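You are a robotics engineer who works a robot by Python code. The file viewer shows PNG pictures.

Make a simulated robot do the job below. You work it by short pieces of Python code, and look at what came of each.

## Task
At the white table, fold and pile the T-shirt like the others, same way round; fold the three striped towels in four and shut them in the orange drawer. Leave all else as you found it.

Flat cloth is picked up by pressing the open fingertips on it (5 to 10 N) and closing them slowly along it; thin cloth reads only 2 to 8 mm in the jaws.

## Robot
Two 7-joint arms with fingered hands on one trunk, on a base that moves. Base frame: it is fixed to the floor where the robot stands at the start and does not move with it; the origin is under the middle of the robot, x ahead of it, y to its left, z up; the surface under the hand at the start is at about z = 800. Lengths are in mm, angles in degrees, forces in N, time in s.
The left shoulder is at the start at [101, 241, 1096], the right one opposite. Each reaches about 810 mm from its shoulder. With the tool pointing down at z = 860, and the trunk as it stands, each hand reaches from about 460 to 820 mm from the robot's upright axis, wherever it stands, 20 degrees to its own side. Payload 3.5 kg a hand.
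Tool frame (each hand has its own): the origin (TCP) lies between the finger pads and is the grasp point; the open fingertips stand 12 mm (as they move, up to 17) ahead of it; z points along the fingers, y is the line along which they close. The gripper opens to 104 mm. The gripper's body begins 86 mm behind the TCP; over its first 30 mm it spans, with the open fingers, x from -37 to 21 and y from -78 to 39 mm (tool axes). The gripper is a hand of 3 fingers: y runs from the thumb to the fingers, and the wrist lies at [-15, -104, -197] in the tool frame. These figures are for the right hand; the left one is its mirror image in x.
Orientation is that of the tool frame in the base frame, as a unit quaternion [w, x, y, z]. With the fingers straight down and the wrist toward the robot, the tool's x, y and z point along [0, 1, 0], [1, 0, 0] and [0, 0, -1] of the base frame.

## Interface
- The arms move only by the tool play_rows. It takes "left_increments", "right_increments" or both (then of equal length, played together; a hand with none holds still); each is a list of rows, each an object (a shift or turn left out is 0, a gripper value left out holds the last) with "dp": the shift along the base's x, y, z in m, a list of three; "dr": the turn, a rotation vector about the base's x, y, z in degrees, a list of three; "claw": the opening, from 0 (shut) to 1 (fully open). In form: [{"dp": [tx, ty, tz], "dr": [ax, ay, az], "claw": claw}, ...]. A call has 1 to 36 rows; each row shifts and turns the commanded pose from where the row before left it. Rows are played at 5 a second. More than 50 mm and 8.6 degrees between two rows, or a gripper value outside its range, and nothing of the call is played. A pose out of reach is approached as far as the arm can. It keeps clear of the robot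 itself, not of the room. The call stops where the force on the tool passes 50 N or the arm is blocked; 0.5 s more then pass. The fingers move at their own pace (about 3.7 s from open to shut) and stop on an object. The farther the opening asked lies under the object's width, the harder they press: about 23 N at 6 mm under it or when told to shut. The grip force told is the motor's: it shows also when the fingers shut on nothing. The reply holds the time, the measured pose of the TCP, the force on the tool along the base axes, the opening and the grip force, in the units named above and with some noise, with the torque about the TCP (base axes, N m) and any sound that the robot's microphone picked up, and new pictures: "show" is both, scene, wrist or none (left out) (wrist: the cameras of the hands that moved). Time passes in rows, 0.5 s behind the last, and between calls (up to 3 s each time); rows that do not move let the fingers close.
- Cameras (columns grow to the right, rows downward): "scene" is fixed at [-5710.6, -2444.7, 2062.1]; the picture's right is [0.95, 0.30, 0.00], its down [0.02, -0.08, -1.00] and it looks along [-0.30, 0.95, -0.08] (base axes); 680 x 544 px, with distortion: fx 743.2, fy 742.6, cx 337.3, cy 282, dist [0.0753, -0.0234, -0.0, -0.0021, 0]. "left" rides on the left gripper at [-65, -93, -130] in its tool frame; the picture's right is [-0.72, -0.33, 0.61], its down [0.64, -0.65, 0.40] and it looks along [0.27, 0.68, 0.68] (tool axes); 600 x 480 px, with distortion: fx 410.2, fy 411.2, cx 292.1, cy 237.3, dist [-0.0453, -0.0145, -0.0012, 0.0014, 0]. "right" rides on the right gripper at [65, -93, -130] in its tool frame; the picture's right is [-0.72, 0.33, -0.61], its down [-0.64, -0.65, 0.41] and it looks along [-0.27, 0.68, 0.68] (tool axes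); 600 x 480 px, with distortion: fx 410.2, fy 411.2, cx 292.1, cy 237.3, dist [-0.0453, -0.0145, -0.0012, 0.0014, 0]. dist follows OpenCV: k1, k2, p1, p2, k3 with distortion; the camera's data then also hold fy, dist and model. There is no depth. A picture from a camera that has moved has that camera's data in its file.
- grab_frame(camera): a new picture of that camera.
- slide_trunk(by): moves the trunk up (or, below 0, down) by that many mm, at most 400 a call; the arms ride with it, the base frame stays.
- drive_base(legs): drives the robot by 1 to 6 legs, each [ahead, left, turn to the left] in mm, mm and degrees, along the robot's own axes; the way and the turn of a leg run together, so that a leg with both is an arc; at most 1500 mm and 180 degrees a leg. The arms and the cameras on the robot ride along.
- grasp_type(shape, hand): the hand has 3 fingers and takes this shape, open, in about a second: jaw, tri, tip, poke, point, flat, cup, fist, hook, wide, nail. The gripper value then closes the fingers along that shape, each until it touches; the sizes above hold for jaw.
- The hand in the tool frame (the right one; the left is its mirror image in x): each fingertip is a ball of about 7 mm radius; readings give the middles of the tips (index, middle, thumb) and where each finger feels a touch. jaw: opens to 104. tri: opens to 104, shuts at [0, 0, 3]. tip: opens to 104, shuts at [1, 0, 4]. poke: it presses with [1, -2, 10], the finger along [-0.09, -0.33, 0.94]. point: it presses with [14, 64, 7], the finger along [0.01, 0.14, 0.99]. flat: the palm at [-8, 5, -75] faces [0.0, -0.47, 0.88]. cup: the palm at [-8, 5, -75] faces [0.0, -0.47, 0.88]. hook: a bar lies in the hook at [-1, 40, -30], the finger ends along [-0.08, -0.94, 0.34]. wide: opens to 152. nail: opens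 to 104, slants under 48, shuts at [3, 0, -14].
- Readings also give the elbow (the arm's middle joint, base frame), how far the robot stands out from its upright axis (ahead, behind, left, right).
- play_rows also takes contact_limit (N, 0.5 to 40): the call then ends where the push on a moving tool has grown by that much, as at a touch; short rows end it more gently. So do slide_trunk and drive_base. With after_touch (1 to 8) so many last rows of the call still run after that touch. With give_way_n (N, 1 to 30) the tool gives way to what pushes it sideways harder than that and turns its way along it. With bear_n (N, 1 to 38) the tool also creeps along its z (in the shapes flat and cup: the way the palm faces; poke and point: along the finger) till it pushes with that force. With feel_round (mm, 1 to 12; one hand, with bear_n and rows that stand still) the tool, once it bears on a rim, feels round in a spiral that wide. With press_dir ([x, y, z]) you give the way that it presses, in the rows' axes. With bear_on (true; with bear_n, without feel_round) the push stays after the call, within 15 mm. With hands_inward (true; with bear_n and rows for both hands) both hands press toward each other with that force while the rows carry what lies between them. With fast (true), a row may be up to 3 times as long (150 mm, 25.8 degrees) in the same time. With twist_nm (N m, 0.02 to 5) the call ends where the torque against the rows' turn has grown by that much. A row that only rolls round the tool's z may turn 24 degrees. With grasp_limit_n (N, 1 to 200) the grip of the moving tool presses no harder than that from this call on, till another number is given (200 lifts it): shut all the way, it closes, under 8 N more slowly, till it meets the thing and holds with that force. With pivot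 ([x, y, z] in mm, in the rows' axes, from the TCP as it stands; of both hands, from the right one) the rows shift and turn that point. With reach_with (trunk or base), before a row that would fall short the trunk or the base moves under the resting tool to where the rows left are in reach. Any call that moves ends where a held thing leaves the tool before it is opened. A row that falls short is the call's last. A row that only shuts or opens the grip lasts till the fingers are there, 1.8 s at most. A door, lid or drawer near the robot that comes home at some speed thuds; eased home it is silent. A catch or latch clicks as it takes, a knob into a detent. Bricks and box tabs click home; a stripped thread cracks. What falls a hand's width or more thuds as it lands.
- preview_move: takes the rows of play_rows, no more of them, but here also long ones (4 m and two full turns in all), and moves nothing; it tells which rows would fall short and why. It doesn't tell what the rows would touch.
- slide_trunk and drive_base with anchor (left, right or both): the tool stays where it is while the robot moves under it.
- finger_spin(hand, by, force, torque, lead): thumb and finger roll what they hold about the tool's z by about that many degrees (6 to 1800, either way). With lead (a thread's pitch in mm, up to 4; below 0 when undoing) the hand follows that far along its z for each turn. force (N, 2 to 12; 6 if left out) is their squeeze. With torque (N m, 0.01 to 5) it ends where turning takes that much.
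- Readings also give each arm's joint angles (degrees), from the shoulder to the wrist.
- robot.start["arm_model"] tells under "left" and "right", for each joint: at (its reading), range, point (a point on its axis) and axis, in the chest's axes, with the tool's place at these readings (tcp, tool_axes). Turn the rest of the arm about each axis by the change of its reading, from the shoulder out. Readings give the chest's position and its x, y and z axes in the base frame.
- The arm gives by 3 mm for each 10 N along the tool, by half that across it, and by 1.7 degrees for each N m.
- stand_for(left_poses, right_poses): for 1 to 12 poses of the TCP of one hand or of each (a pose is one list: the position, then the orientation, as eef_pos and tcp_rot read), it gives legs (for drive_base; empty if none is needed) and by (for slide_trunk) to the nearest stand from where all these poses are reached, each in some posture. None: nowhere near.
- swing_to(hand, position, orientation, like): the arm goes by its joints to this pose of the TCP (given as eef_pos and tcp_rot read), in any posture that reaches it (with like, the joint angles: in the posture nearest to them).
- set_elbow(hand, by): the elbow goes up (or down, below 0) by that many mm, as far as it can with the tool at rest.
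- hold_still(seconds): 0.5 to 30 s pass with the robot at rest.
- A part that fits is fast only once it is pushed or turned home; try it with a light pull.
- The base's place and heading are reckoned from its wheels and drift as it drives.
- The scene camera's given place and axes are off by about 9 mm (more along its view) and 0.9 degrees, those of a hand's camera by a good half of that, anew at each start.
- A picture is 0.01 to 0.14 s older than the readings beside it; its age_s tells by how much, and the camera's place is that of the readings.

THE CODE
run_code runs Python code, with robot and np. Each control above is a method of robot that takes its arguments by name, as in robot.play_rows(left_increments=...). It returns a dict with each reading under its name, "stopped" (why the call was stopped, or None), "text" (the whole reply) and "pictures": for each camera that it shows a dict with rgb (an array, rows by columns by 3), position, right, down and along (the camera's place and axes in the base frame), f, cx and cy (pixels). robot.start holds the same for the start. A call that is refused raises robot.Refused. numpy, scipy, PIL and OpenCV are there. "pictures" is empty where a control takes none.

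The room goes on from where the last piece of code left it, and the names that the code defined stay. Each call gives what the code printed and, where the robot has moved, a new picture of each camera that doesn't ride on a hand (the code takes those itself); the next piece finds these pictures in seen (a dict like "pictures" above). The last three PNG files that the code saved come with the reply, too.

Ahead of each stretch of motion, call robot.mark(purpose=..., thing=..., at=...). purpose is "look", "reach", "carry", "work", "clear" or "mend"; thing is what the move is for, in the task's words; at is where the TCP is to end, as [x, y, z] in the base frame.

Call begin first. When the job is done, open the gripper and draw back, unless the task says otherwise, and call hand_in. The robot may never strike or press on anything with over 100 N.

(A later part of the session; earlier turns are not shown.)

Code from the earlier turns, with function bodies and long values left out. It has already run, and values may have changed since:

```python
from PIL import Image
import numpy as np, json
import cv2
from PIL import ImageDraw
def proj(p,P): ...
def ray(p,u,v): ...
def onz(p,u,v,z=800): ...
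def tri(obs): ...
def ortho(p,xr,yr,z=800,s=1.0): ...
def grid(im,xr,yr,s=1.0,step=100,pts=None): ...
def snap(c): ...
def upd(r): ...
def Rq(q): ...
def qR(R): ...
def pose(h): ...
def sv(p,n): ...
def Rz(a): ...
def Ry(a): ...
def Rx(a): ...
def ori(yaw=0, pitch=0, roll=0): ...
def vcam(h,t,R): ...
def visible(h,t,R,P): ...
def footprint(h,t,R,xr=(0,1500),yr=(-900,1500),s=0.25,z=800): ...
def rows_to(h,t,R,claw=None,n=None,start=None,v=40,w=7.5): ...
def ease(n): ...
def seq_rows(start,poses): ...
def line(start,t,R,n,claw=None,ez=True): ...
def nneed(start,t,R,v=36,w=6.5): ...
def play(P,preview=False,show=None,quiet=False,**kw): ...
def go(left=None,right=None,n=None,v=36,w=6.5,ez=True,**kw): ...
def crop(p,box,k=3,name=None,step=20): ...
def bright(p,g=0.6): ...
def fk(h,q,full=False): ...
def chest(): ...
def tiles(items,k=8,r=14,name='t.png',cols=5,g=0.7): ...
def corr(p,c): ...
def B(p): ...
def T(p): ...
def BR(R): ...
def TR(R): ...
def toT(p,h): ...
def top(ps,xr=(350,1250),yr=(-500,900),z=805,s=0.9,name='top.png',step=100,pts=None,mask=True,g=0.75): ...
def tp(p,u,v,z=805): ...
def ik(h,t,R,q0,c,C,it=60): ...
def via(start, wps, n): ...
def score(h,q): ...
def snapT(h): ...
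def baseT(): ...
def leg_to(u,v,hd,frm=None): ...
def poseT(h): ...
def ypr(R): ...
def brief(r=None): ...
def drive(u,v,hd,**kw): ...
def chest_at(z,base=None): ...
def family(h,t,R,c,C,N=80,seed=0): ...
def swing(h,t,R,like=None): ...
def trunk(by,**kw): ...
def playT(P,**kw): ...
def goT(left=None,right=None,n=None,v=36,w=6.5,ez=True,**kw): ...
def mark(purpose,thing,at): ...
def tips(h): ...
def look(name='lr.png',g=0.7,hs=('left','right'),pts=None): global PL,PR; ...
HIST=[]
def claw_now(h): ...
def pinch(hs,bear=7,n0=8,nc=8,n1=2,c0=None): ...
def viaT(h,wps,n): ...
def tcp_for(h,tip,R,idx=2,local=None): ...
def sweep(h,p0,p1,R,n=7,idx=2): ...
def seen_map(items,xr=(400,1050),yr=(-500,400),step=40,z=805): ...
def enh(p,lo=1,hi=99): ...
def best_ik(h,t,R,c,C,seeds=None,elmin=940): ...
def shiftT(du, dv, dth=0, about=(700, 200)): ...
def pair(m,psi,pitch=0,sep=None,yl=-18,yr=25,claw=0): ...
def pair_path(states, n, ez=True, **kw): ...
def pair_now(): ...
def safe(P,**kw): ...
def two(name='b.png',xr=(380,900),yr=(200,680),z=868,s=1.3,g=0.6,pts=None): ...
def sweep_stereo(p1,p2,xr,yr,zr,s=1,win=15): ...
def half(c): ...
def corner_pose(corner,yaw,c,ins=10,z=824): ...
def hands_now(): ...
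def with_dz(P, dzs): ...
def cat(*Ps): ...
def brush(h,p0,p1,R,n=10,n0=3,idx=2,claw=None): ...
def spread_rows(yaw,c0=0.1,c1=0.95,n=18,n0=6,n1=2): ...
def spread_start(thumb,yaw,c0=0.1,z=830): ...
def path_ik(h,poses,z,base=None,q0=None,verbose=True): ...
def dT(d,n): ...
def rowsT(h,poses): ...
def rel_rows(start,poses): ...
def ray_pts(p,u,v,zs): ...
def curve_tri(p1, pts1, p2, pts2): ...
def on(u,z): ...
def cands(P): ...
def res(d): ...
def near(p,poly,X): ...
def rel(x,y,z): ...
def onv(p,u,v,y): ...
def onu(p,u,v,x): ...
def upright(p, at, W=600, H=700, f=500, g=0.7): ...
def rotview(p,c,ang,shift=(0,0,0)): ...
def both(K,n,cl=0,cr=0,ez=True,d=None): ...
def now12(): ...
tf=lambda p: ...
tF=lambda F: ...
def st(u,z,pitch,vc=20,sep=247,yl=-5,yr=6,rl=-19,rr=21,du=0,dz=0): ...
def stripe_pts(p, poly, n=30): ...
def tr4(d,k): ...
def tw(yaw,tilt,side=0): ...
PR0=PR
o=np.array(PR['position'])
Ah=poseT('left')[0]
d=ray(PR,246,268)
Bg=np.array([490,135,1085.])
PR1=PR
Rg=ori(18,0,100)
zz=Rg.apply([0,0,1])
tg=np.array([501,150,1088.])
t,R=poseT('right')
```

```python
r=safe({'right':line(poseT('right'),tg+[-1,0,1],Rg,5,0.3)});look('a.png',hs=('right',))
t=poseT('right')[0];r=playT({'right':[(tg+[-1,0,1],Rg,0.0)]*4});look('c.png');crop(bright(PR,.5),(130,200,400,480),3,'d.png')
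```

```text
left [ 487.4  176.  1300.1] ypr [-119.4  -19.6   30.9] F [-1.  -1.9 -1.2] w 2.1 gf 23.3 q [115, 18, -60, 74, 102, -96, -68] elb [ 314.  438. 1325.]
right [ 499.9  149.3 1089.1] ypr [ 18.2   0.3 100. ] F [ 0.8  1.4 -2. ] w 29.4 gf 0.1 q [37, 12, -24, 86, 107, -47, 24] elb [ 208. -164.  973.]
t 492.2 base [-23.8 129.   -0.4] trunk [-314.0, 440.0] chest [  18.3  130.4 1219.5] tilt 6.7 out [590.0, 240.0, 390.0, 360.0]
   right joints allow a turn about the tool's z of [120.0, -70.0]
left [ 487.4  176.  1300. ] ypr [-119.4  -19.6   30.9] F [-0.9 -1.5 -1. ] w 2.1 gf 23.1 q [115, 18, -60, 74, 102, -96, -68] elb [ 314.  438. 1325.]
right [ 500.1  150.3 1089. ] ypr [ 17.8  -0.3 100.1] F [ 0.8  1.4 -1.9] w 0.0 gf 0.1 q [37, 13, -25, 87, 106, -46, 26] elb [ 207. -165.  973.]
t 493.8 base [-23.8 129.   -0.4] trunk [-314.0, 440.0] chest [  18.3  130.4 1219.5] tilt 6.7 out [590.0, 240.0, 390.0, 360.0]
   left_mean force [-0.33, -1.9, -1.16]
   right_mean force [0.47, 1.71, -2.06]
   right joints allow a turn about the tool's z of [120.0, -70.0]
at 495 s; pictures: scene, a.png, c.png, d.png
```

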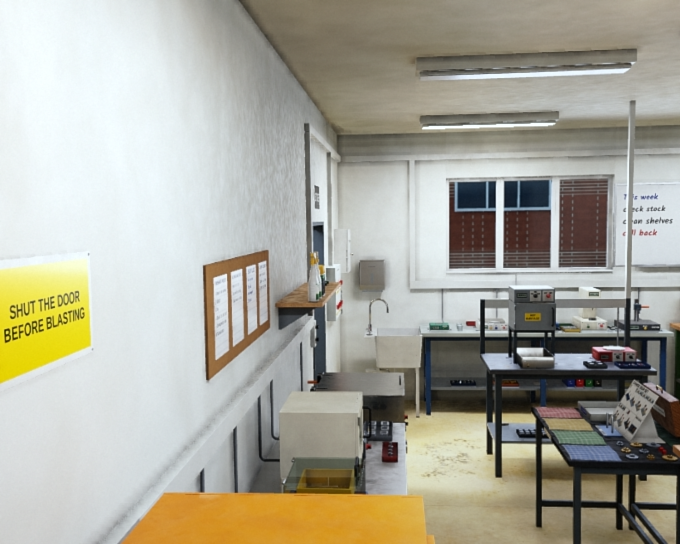

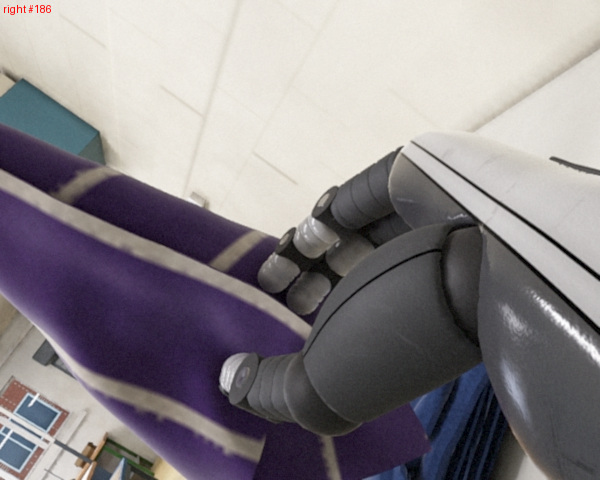

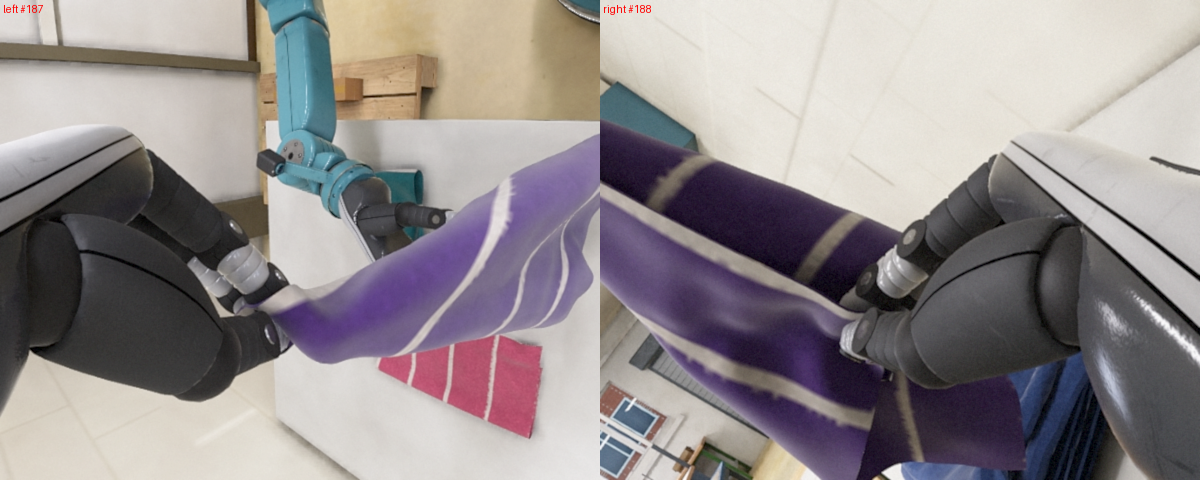

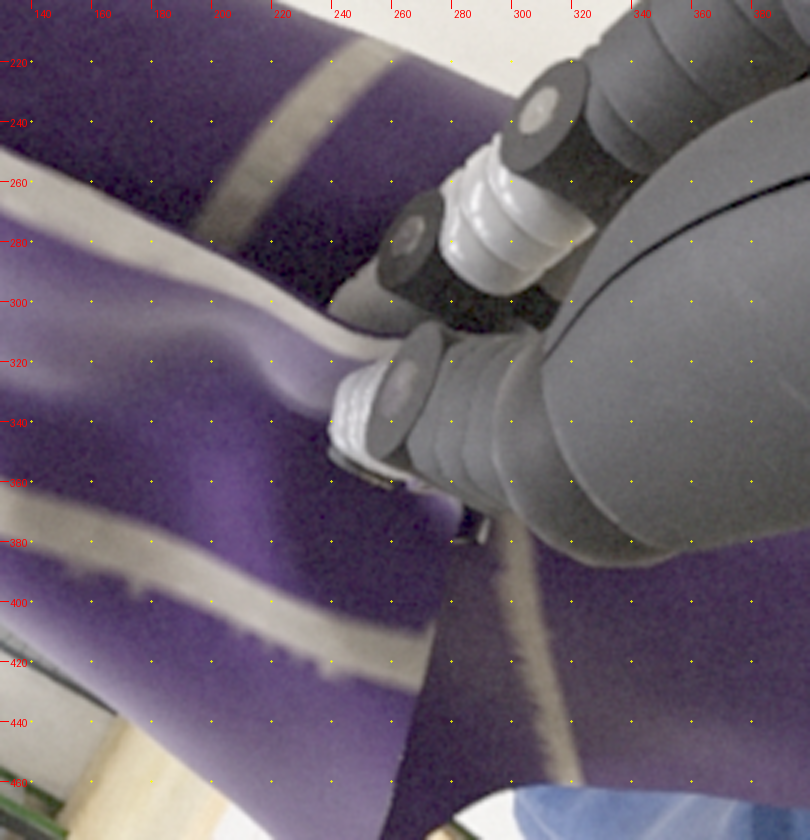

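```python
mark('work','purple striped towel: spread it',[470,248,1110])
K=[now12(),[485,190,1285,-85,0,22, 485,70,1105,14,3,72],[478,225,1205,-42,8,4, 475,25,1110,10,6,45],[470,246,1110,-6,8,-10, 470,10,1110,6,8,20]]
P=both(K,28);print([int(np.linalg.norm(a[0]-b[0])) for a,b in zip(P['left'],P['right'])])
r=safe(P);look()
```

```text
[212, 211, 211, 211, 211, 212, 213, 214, 215, 216, 217, 217, 218, 219, 219, 220, 220, 221, 221, 222, 223, 224, 226, 228, 229, 231, 233, 236]
left [ 469.8  245.6 1110.2] ypr [ -6.1   8.  -10.2] F [-0.1 -3.6 -0.2] w 1.9 gf 22.5 q [95, 46, -73, 125, 58, -80, 75] elb [ 269.  570. 1217.]
right [ 470.1   10.4 1110.1] ypr [ 6.3  8.  19.9] F [-0.1  2.9 -0.3] w 0.0 gf 23.0 q [68, 42, -43, 125, 54, -85, 63] elb [ 254. -299. 1122.]
t 502.4 base [-23.8 129.   -0.4] trunk [-314.0, 440.0] chest [  18.3  130.4 1219.2] tilt 6.7 out [540.0, 240.0, 510.0, 500.0]
   left joints allow a turn about the tool's z of [220.0, -140.0]
   right joints allow a turn about the tool's z of [120.0, -210.0]
at 503 s; pictures: scene, lr.png
```

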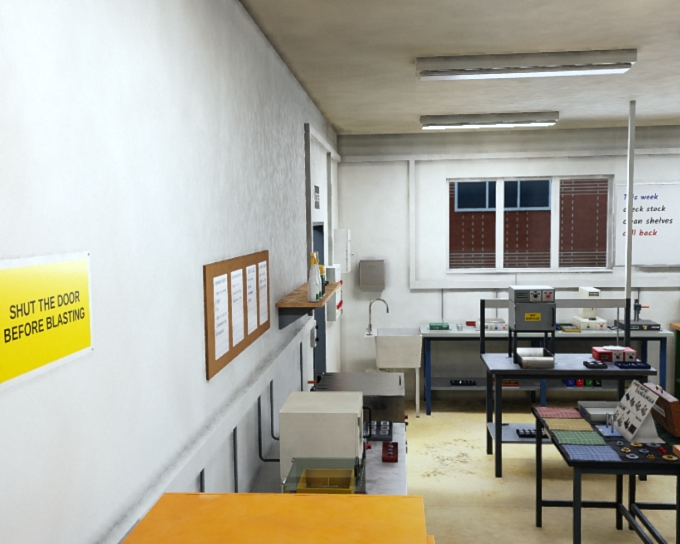

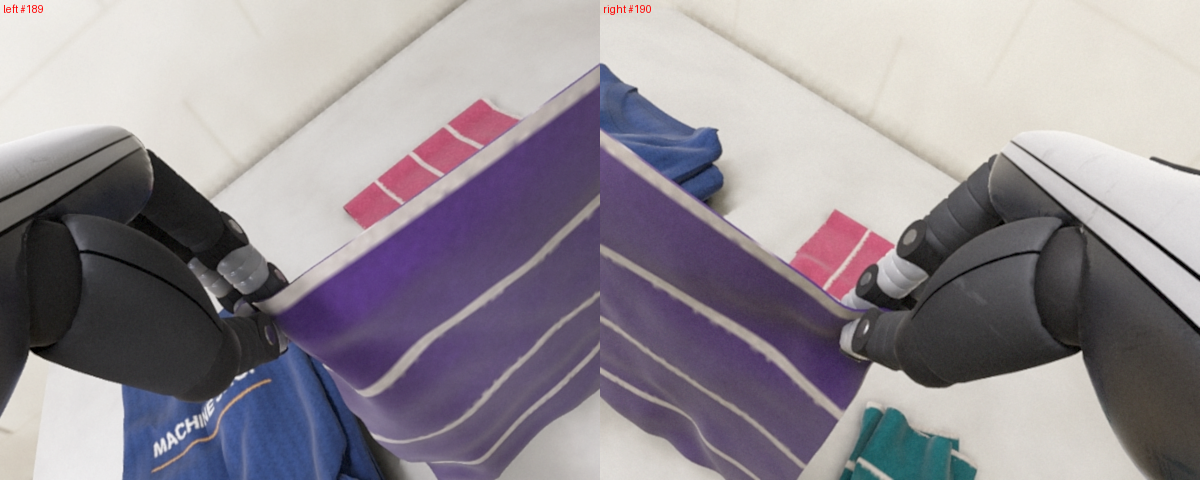

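```python
def front(p,x,yr=(-60,320),zr=(780,1150),s=1.6,g=0.55):
    ys=np.arange(yr[1],yr[0],-1/s);zs=np.arange(zr[1],zr[0],-1/s);Y,Z=np.meshgrid(ys,zs);u,v=proj(p,np.stack([0*Y+x,Y,Z],-1))
    I=Image.fromarray(cv2.remap(bright(p,g)['rgb'],u.astype('f4'),v.astype('f4'),cv2.INTER_CUBIC));D=ImageDraw.Draw(I,'RGBA')
    for y in range(-500,500,50):D.line([((yr[1]-y)*s,0),((yr[1]-y)*s,2000)],fill=(255,255,0,90));D.text(((yr[1]-y)*s+2,2),str(y),fill='red')
    for z in range(600,1400,50):D.line([(0,(zr[1]-z)*s),(2000,(zr[1]-z)*s)],fill=(255,255,0,90));D.text((2,(zr[1]-z)*s+2),str(z),fill='red')
    return np.array(I)
Image.fromarray(np.hstack([front(p,471) for p in(PL,PR)])).save('a.png')
crop(bright(PL,.55),(240,260,600,480),3,'c.png')
I=[np.array(top([p],xr=(380,950),yr=(-260,360),z=805,s=1.0,g=0.6,step=50,name=None,mask=False)) for p in(HIST[181],PR)];Image.fromarray(np.hstack(I)).save('d.png')
print(tips('left'),tips('right'))
```

```text
[[ 469.3  242.3 1109.9]
 [ 482.3  255.2 1105.6]
 [ 470.7  254.4 1110. ]] [[ 471.9   18.2 1109. ]
 [ 473.1    4.7 1103.8]
 [ 463.9   10.2 1105.8]]
at 503 s; pictures: a.png, c.png, d.png
```

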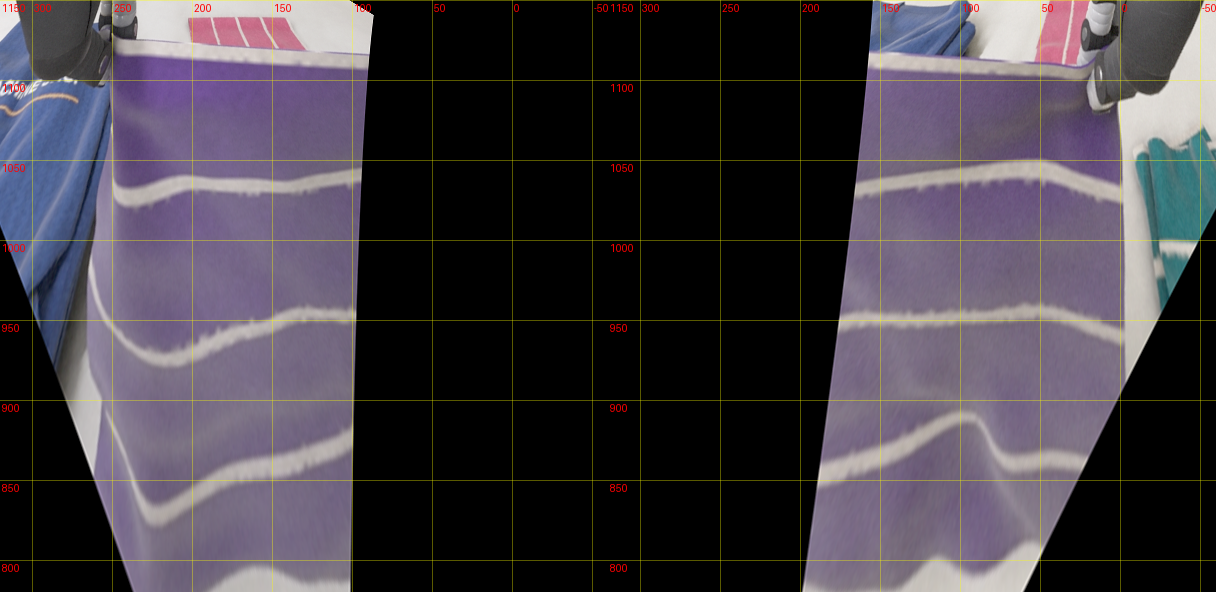

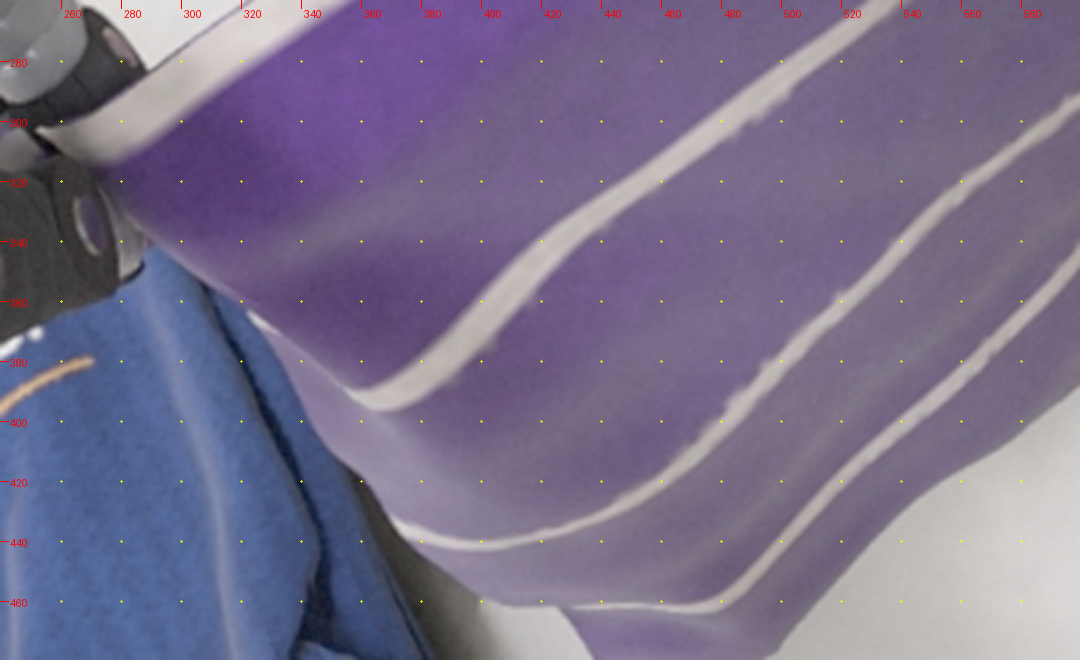

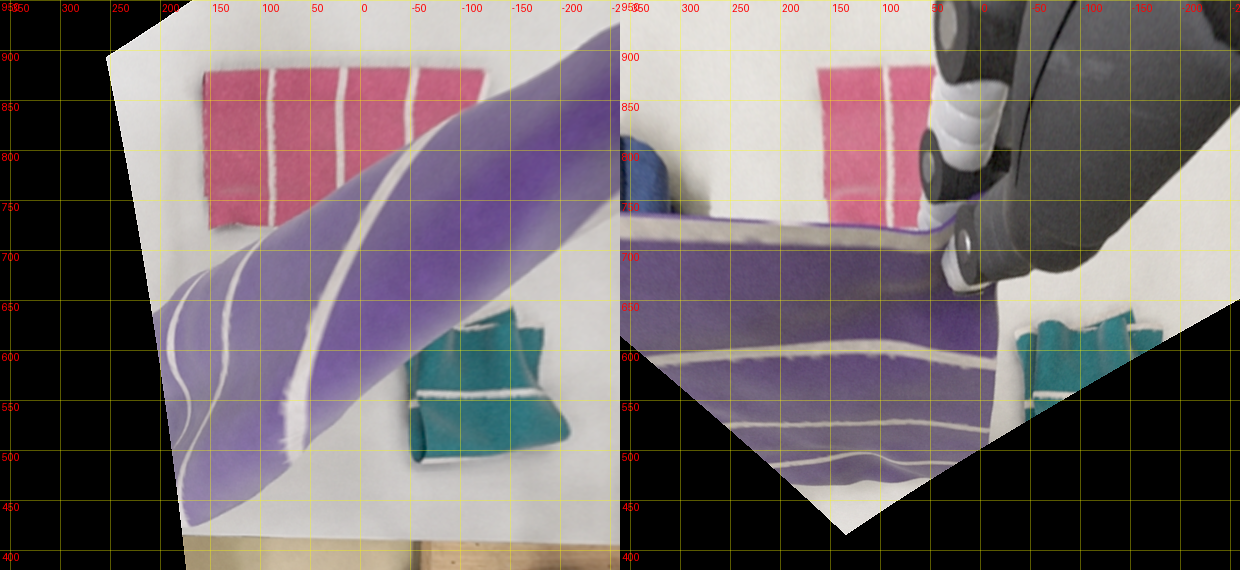

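```python
p=HIST[180];o=np.array(p['position']);Ah=np.array([691.7,454,1335.3])
for nm,uv in[('C',(197,393)),('s3@BC',(209,342)),('s2@BC',(219,289))]:
    d=ray(p,*uv);print(nm,[((o+d*t).round().tolist(),int(np.linalg.norm(o+d*t-Ah))) for t in(460,500,540)])
print(PL['position'],PR['position'])
def plane_img(p,x,tilt,yr=(90,200),zr=(760,1130),s=3):
    ys=np.arange(yr[1],yr[0],-1/s);zs=np.arange(zr[1],zr[0],-1/s);Y,Z=np.meshgrid(ys,zs);u,v=proj(p,np.stack([x+tilt*(1110-Z),Y,Z],-1))
    return cv2.remap(bright(p,.55)['rgb'],u.astype('f4'),v.astype('f4'),cv2.INTER_CUBIC)
Image.fromarray(np.hstack([plane_img(p,470,t) for t in(0,-0.08) for p in(PL,PR)])).save('a.png')
```

```text
C [([638.0, 435.0, 982.0], 357), ([651.0, 472.0, 974.0], 363), ([663.0, 509.0, 966.0], 374)]
s3@BC [([671.0, 429.0, 1023.0], 314), ([687.0, 465.0, 1018.0], 317), ([702.0, 502.0, 1014.0], 325)]
s2@BC [([703.0, 417.0, 1069.0], 268), ([721.0, 453.0, 1069.0], 268), ([739.0, 489.0, 1068.0], 273)]
[ 358.8  214.8 1230.7] [ 360.8   12.  1243.5]
at 503 s; pictures: a.png
```

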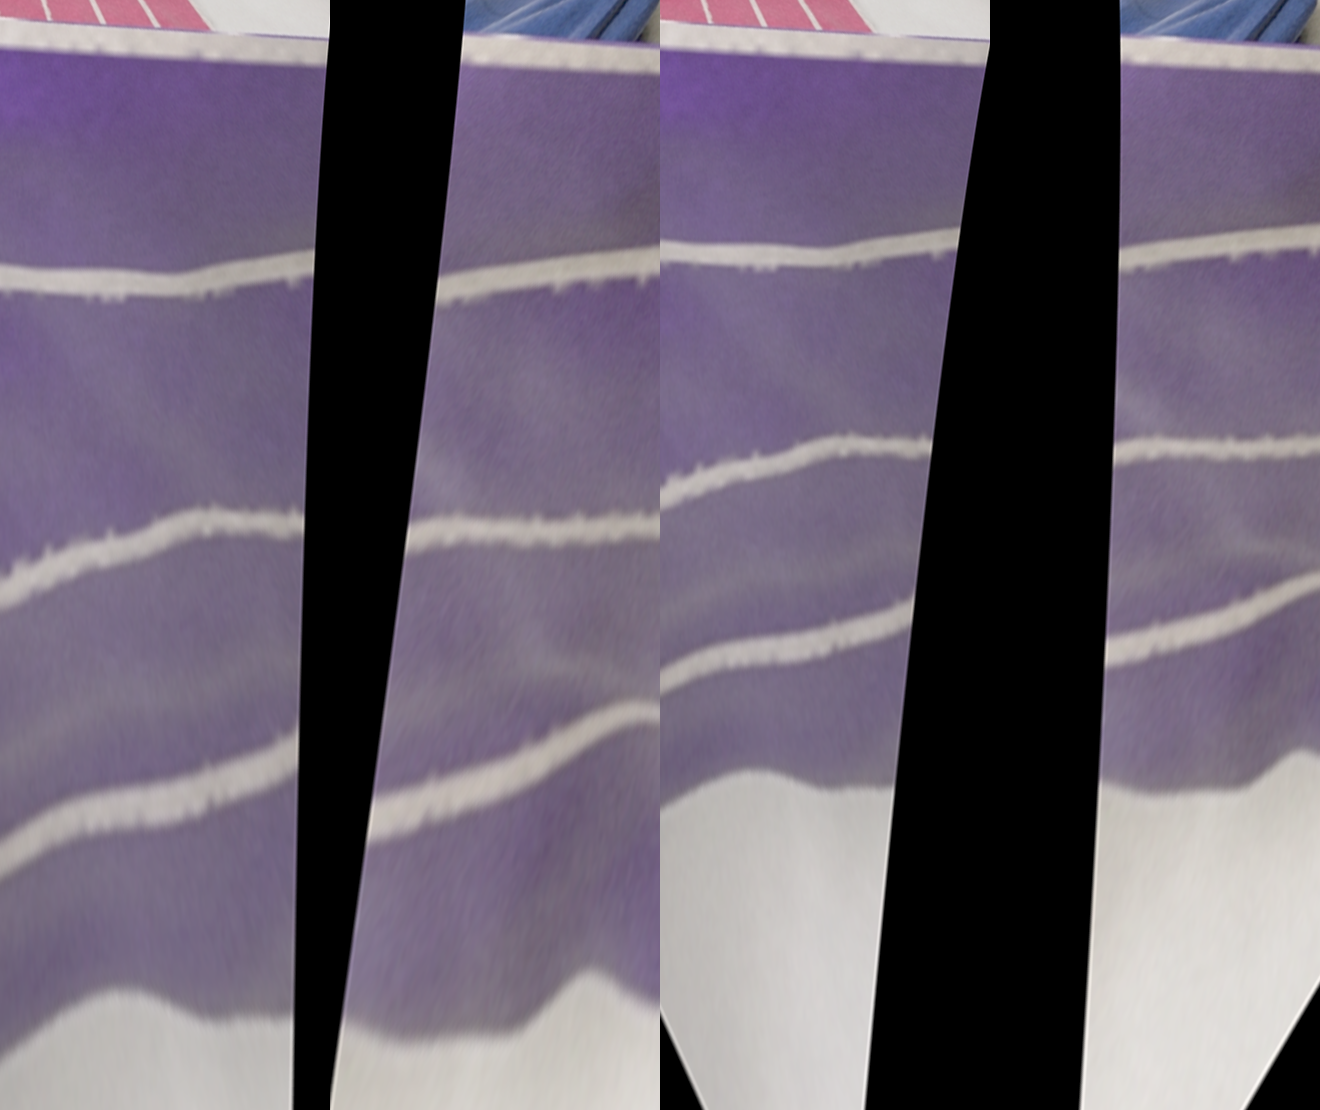

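```python
pk=dict(vc=116,sep=233,yl=-6,yr=6,rl=-10,rr=20,du=-4,dz=-7)
mark('work','purple striped towel: first fold',[590,233,928])
K=[now12(),st(436,1090,6,**dict(pk,vc=119)),st(436,1072,5,**pk),st(460,1055,3,**pk),st(500,1022,2,**pk)]
r=safe(both(K,14));look();two(xr=(380,730),yr=(-80,320),z=803,s=1.5)
```

```text
left [ 498.8  232.9 1017.7] ypr [ -6.1   2.  -10. ] F [-0.2 -2.  -0.2] w 1.9 gf 23.3 q [86, 42, -79, 114, 51, -73, 72] elb [ 281.  548. 1177.]
right [ 502.2   -0.5 1024.6] ypr [ 5.9  1.9 19.6] F [-0.3  1.4  0.3] w 0.0 gf 22.3 q [60, 41, -47, 114, 51, -77, 56] elb [ 241. -294. 1092.]
t 506.2 base [-23.8 129.   -0.4] trunk [-314.0, 440.0] chest [  18.2  130.5 1220.3] tilt 6.7 out [570.0, 240.0, 480.0, 500.0]
   left joints allow a turn about the tool's z of [200.0, -130.0]
   right joints allow a turn about the tool's z of [140.0, -190.0]
at 507 s; pictures: scene, lr.png, b.png
```

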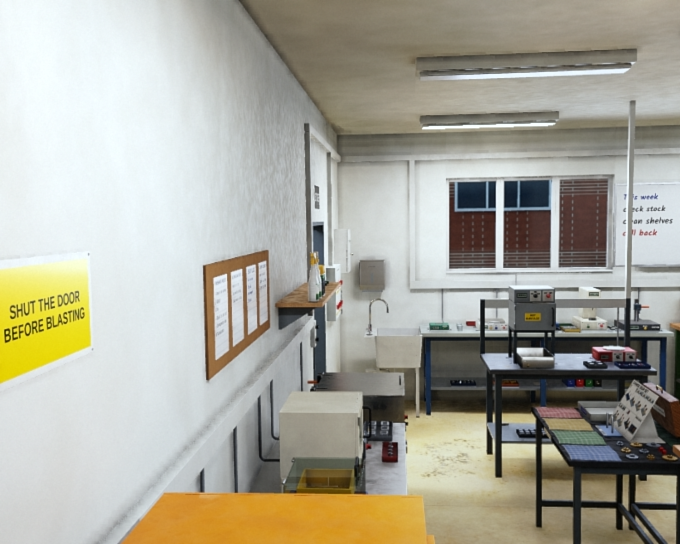

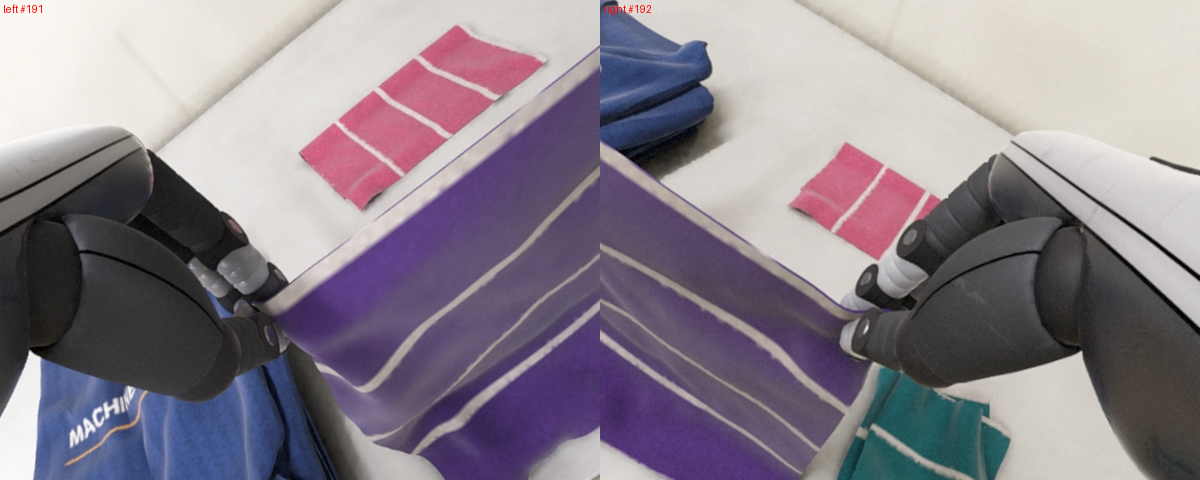

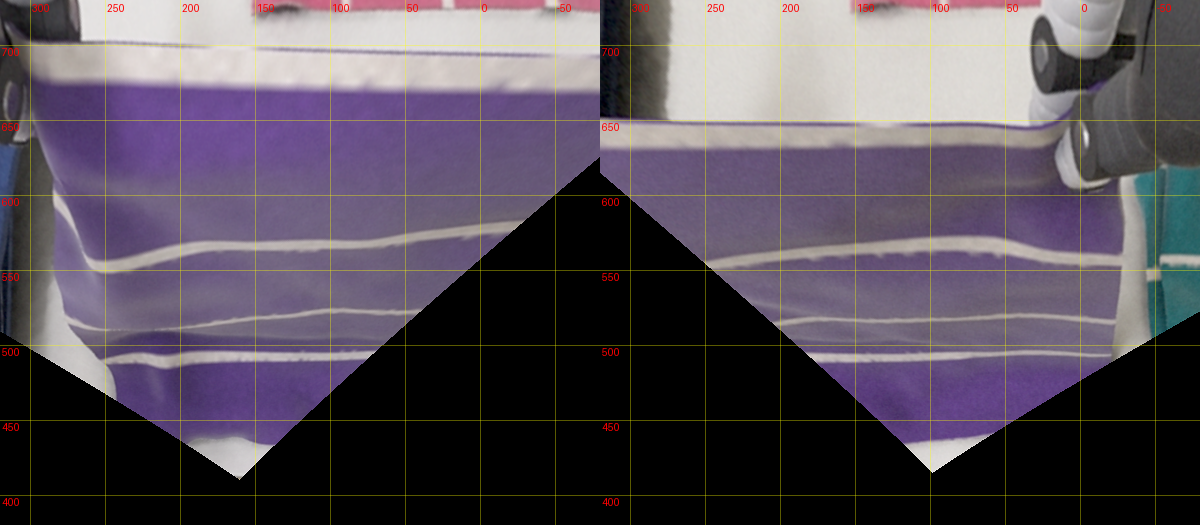

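```python
Pa=both([now12(),st(541,975,2,**pk),st(582,929,4,**pk)],9)
Pb=both([st(582,929,4,**pk),st(548,915,14,**pk),st(500,884,24,**pk)],10)
r=safe(cat(Pa,Pb));look();two(xr=(380,730),yr=(-80,320),z=803,s=1.5)
```

```text
left [497.  231.9 880.8] ypr [-6.1 24.2 -9.8] F [-0.1 -2.7 -1.1] w 1.9 gf 23.3 q [57, 43, -85, 115, -7, -59, 91] elb [ 228.  554. 1066.]
right [501.8  -1.2 887.9] ypr [ 5.9 24.  20.2] F [ 0.1  1.3 -0.1] w 0.0 gf 22.6 q [28, 42, -46, 113, 8, -40, 61] elb [ 142. -296. 1002.]
t 511.3 base [-23.8 129.   -0.4] trunk [-314.0, 440.0] chest [  18.5  130.3 1219.6] tilt 6.7 out [560.0, 240.0, 490.0, 500.0]
   left joints allow a turn about the tool's z of [330.0, -90.0]
   right joints allow a turn about the tool's z of [110.0, -320.0]
at 511 s; pictures: scene, lr.png, b.png
```

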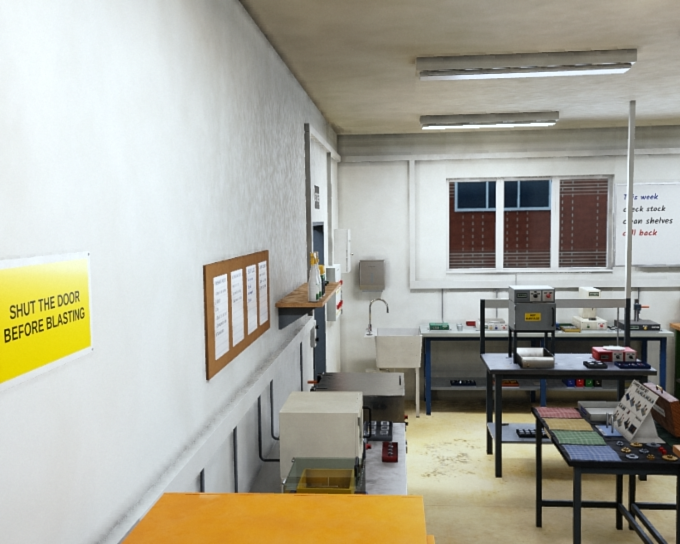

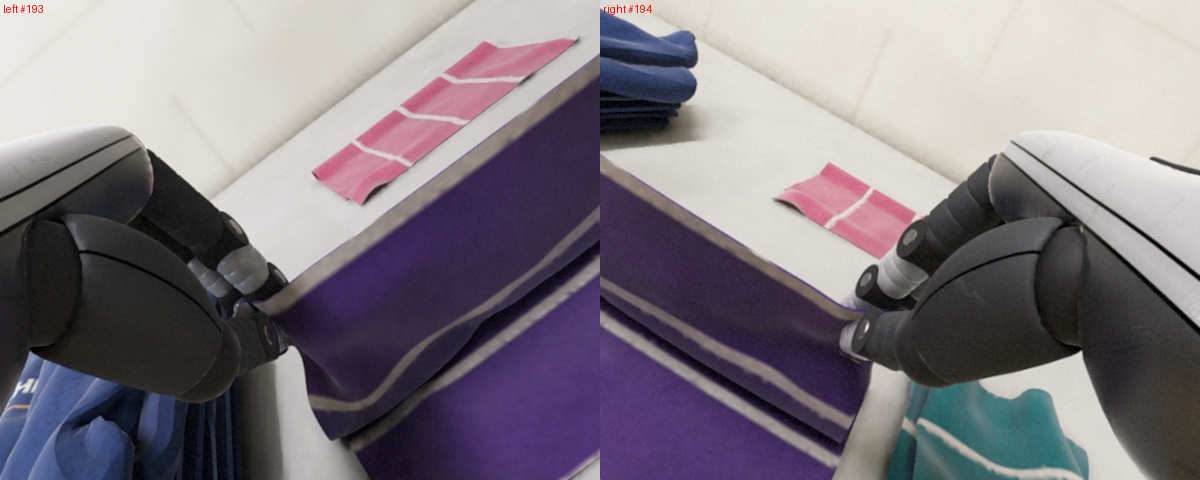

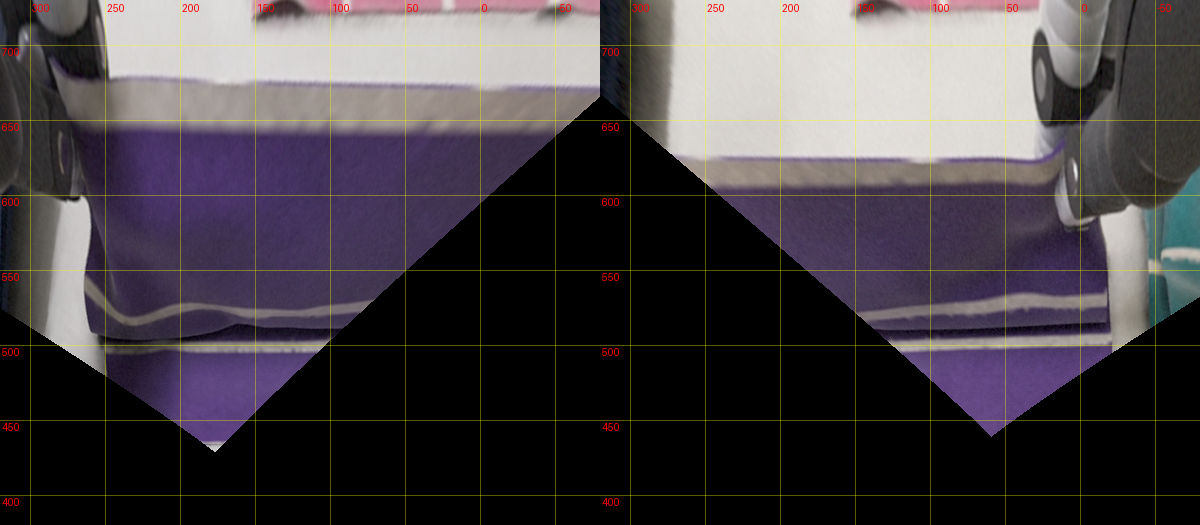

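```python
pk2=dict(pk,dz=-3,du=-5,vc=114.5)
P=both([now12(),st(472,853,35,**dict(pk2,dz=-5)),st(450,826,43,**dict(pk2,rr=17))],9)
r=safe(P);look();two(xr=(380,730),yr=(-80,320),z=803,s=1.5)
```

```text
left [447.7 230.3 825. ] ypr [ -5.9  42.6 -10.2] F [-0.3 -3.4 -1.6] w 1.9 gf 23.3 q [38, 41, -88, 108, -54, -60, 114] elb [ 170.  546. 1007.]
right [452.2  -1.9 827.1] ypr [ 6.1 43.  17. ] F [ 0.2  1.3 -0.1] w 0.0 gf 23.2 q [-4, 22, -23, 106, -35, -9, 63] elb [   8. -212.  933.]
t 513.6 base [-23.8 129.   -0.4] trunk [-314.0, 440.0] chest [  18.5  130.2 1219.1] tilt 6.7 out [500.0, 240.0, 480.0, 410.0]
   left joints allow a turn about the tool's z of [310.0, -150.0]
   right joints allow a turn about the tool's z of [40.0, -290.0]
at 514 s; pictures: scene, lr.png, b.png
```

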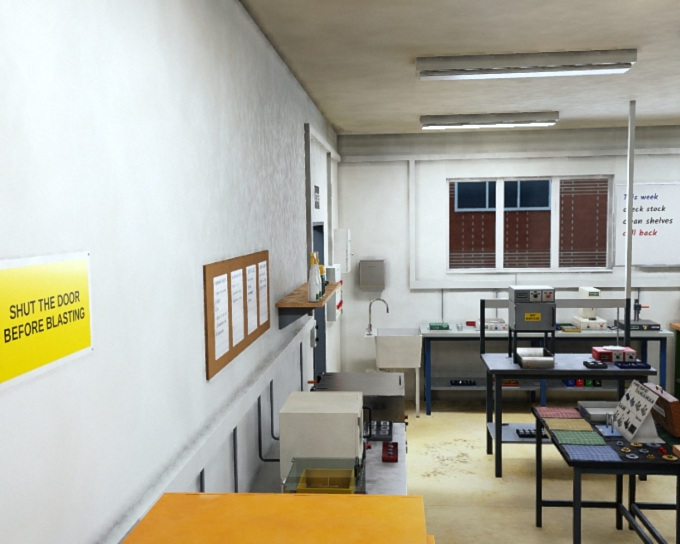

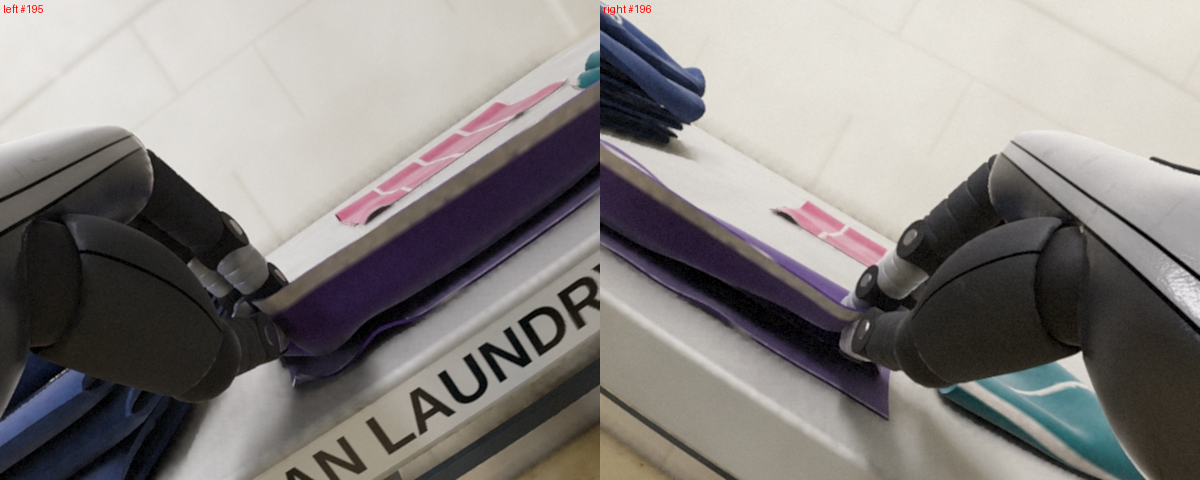

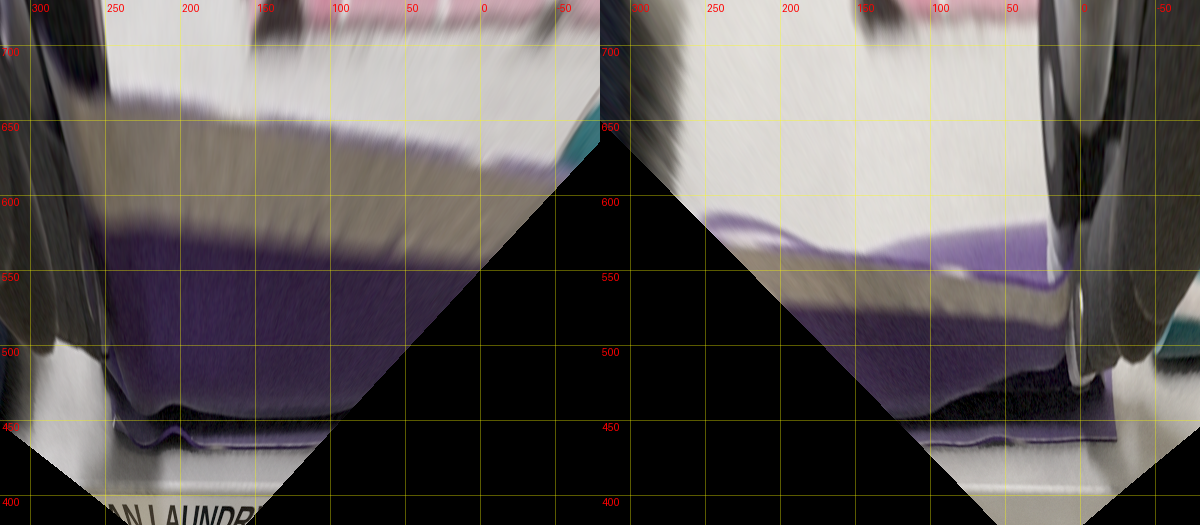

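```python
kw=dict(pk2,rr=17)
Pa=both([now12(),st(440,823,45,**kw)],3)
mark('clear','purple striped towel',[420,240,935])
Pb=both([st(440,823,45,**kw),st(436,827,45,**kw)],4,cl=0.2,cr=0.2,ez=False)
Pc=both([st(436,827,45,**kw),st(412,837,43,**kw),st(392,880,28,**dict(kw,sep=245,rl=-6,rr=10)),st(410,940,6,**dict(kw,sep=250,rl=-3,rr=5,yl=-15,yr=15,dz=0))],14,cl=0.25,cr=0.25)
r=safe(cat(Pa,Pb,Pc));look();two(xr=(380,730),yr=(-80,320),z=806,s=1.5)
```

```text
left [407.8 240.7 939.4] ypr [-14.9   6.2  -2.7] F [-0.1 -0.8 -0.4] w 25.0 gf 0.0 q [62, 46, -74, 134, 27, -80, 70] elb [ 234.  568. 1094.]
right [413.  -10.5 940.3] ypr [15.2  6.3  5.1] F [-0.8  0.3 -0.4] w 25.2 gf 0.1 q [29, 35, -33, 134, 26, -86, 38] elb [ 155. -272.  989.]
t 518.5 base [-23.8 129.   -0.4] trunk [-314.0, 440.0] chest [  18.6  130.3 1218.8] tilt 6.7 out [500.0, 240.0, 510.0, 480.0]
   left joints allow a turn about the tool's z of [240.0, -40.0]
   right joints allow a turn about the tool's z of [40.0, -230.0]
at 519 s; pictures: scene, lr.png, b.png
```

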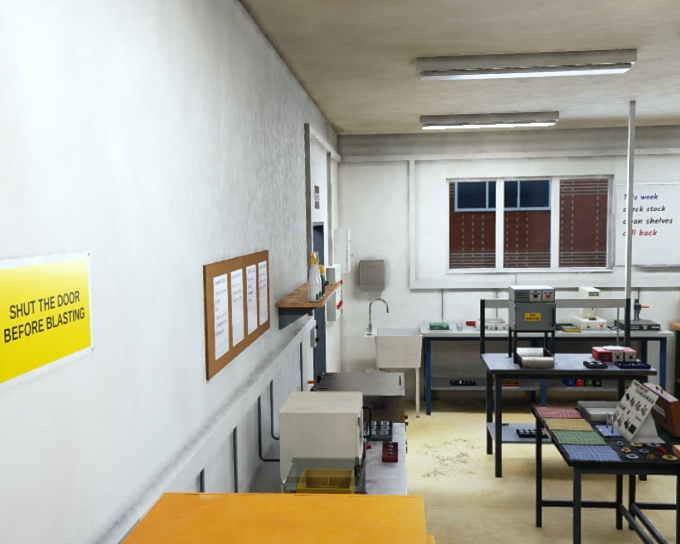

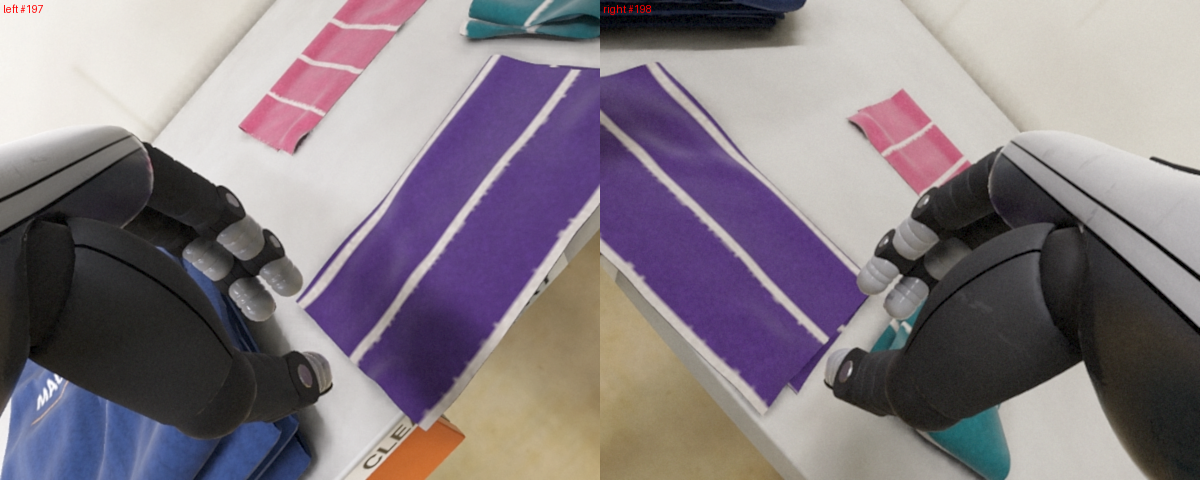

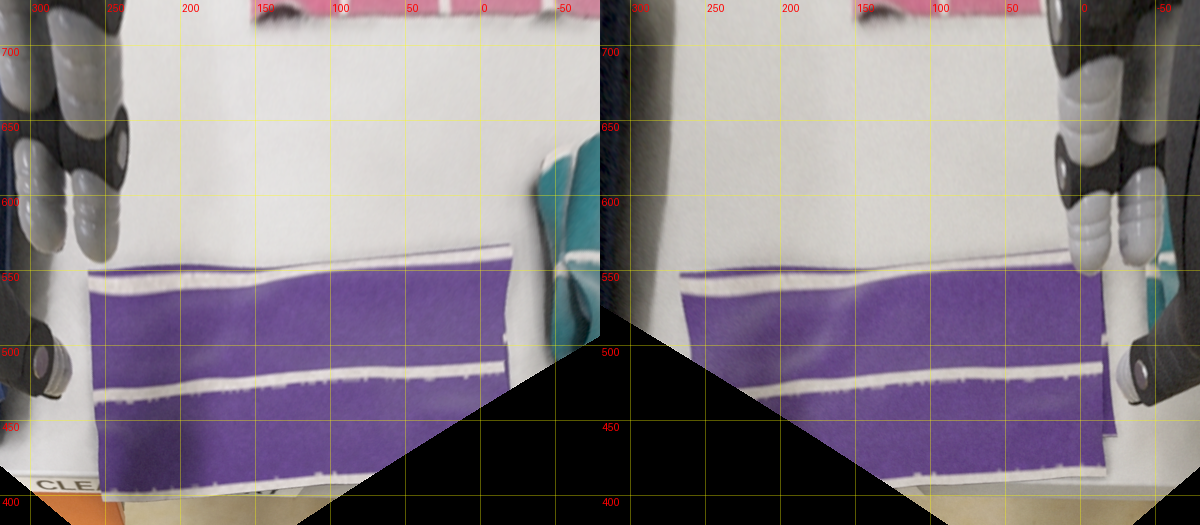

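```python
base1=np.array([165,135,0.])
Q=[[800,18,810],[800,155,805],[800,-120,805],[800,18,930],[722,18,805],[870,18,815]]
for t,R in[([660,200,960],ori(-25,0)),([650,220,970],ori(-30,5)),([640,180,960],ori(-20,10)),([620,200,950],ori(-20,15))]:
    p=vcam('left',t,R);print(t,p['position'].round(),[np.round(proj(p,np.array(q))).tolist() for q in Q])
    path_ik('left',[(np.array(t,float),R)],1105,base=base1)
path_ik('right',[(np.array([760,0,900.]),ori(50,0)),(np.array([803,18,880.]),ori(90,0)),(np.array([803,18,812.]),ori(90,1.5)),(np.array([780,18,990.]),ori(90,0))],1105,base=base1)
I=[np.array(top([p],xr=(680,920),yr=(-160,200),z=806,s=1.6,g=0.6,step=50,name=None,mask=False)) for p in(HIST[191],HIST[192])];Image.fromarray(np.hstack(I)).save('d.png')
```

```text
[660, 200, 960] [ 549.  180. 1090.] [[404.0, 122.0], [332.0, 250.0], [475.0, 8.0], [334.0, 26.0], [483.0, 138.0], [349.0, 111.0]]
[660. 200. 960.] [-25.  -0.   0.] err 0 [ 89.  32. -62. 122.  58. -94.  55.] [ 533.  512. 1047.]
[650, 220, 970] [ 528.  216. 1091.] [[406.0, 138.0], [345.0, 259.0], [464.0, 36.0], [338.0, 50.0], [480.0, 145.0], [354.0, 134.0]]
[650. 220. 970.] [-30.   5.   0.] err 0 [ 88.  40. -61. 129.  59. -87.  51.] [ 511.  549. 1050.]
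[640, 180, 960] [ 511.  158. 1072.] [[427.0, 163.0], [343.0, 281.0], [511.0, 55.0], [354.0, 70.0], [499.0, 184.0], [378.0, 149.0]]
[640. 180. 960.] [-20.  10.   0.] err 0 [ 84.  29. -63. 133.  43. -99.  66.] [ 534.  497. 1025.]
[620, 200, 950] [ 482.  181. 1051.] [[435.0, 155.0], [352.0, 268.0], [518.0, 54.0], [363.0, 61.0], [504.0, 169.0], [390.0, 146.0]]
[620. 200. 950.] [-20.  15.   0.] err 6 [ 82.  34. -65. 141.  37. -98.  69.] [ 519.  522. 1017.]
[760.   0. 900.] [50. -0.  0.] err 0 [ 68.  28. -36.  94.  61. -86.  -8.] [ 505. -232.  962.]
[803.  18. 880.] [90. -0.  0.] err 0 [ 83.  14. -42.  50.  80. -91. -64.] [ 554. -161. 1019.]
[803.  18. 812.] [90.  1.  0.] err 0 [ 77.  13. -42.  45.  79. -85. -72.] [ 546. -156.  991.]
[780.  18. 990.] [90. -0.  0.] err 0 [  91.   16.  -39.   58.   84. -101.  -52.] [ 560. -172. 1061.]
at 519 s; pictures: d.png
```

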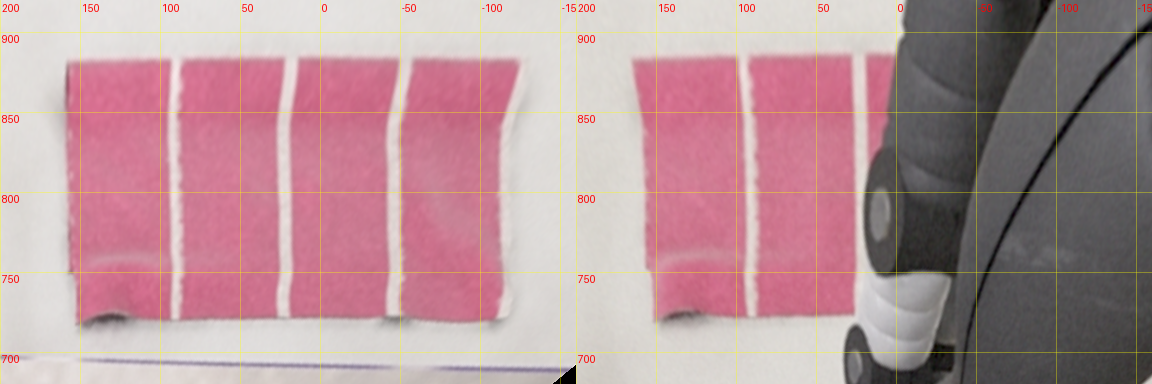

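```python
mark('reach','pink striped towel: middle of the strip',[803,20,815])
r=safe({'left':line(poseT('left'),rel(495,70,1075),ori(-25,3),15,0.25),'right':line(poseT('right'),rel(600,-117,1015),ori(80,3),15,0.8)})
r=trunk(-115)
r=drive(165,135,0)
look();two(xr=(680,920),yr=(-160,200),z=806,s=1.6)
```

```text
left [ 472.   195.7 1075.1] ypr [-25.1   3.2  -0.4] F [ 0.2 -0.2 -0.1] w 25.0 gf 0.0 q [84, 33, -65, 116, 56, -86, 51] elb [ 304.  512. 1169.]
right [ 575.4    7.2 1015. ] ypr [79.7  2.7 -0.2] F [-0.5 -0.4 -0.3] w 84.4 gf 0.0 q [74, 18, -39, 59, 79, -87, -52] elb [ 314. -189. 1125.]
t 522.0 base [-23.8 129.1  -0.4] trunk [-314.0, 440.0] chest [  18.2  130.4 1219.5] tilt 6.7 out [650.0, 240.0, 450.0, 390.0]
   left joints allow a turn about the tool's z of [190.0, -140.0]
   right joints allow a turn about the tool's z of [180.0, -20.0]
left [471.4 195.7 961.1] ypr [-25.1   3.3   0. ] F [ 0.3 -0.8  0. ] w 25.0 gf 0.0 q [76, 27, -49, 125, 48, -102, 48] elb [336. 486. 993.]
right [574.4   7.4 901.5] ypr [79.6  2.7 -0.4] F [-0.5  0.2 -0.1] w 84.4 gf 0.0 q [71, 19, -29, 76, 72, -94, -45] elb [ 333. -195.  969.]
t 524.0 base [-23.9 129.1  -0.4] trunk [-199.0, 555.0] chest [  55.8  130.2 1105.3] tilt 12.8 out [650.0, 240.0, 430.0, 400.0]
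left [661.4 206.1 959.8] ypr [-24.6   3.1  -0. ] F [0.  0.  0.1] w 25.0 gf 0.0 q [76, 27, -49, 124, 48, -102, 48] elb [522. 495. 992.]
right [766.   18.9 899.9] ypr [80.2  2.7 -0.3] F [0.2 0.7 0.3] w 84.4 gf 0.1 q [71, 19, -29, 75, 72, -94, -45] elb [ 526. -186.  969.]
t 525.8 base [166.9 138.5   0.3] trunk [-199.0, 555.0] chest [ 246.4  136.8 1105. ] tilt 12.9 out [650.0, 240.0, 430.0, 400.0]
at 526 s; pictures: scene, lr.png, b.png
```

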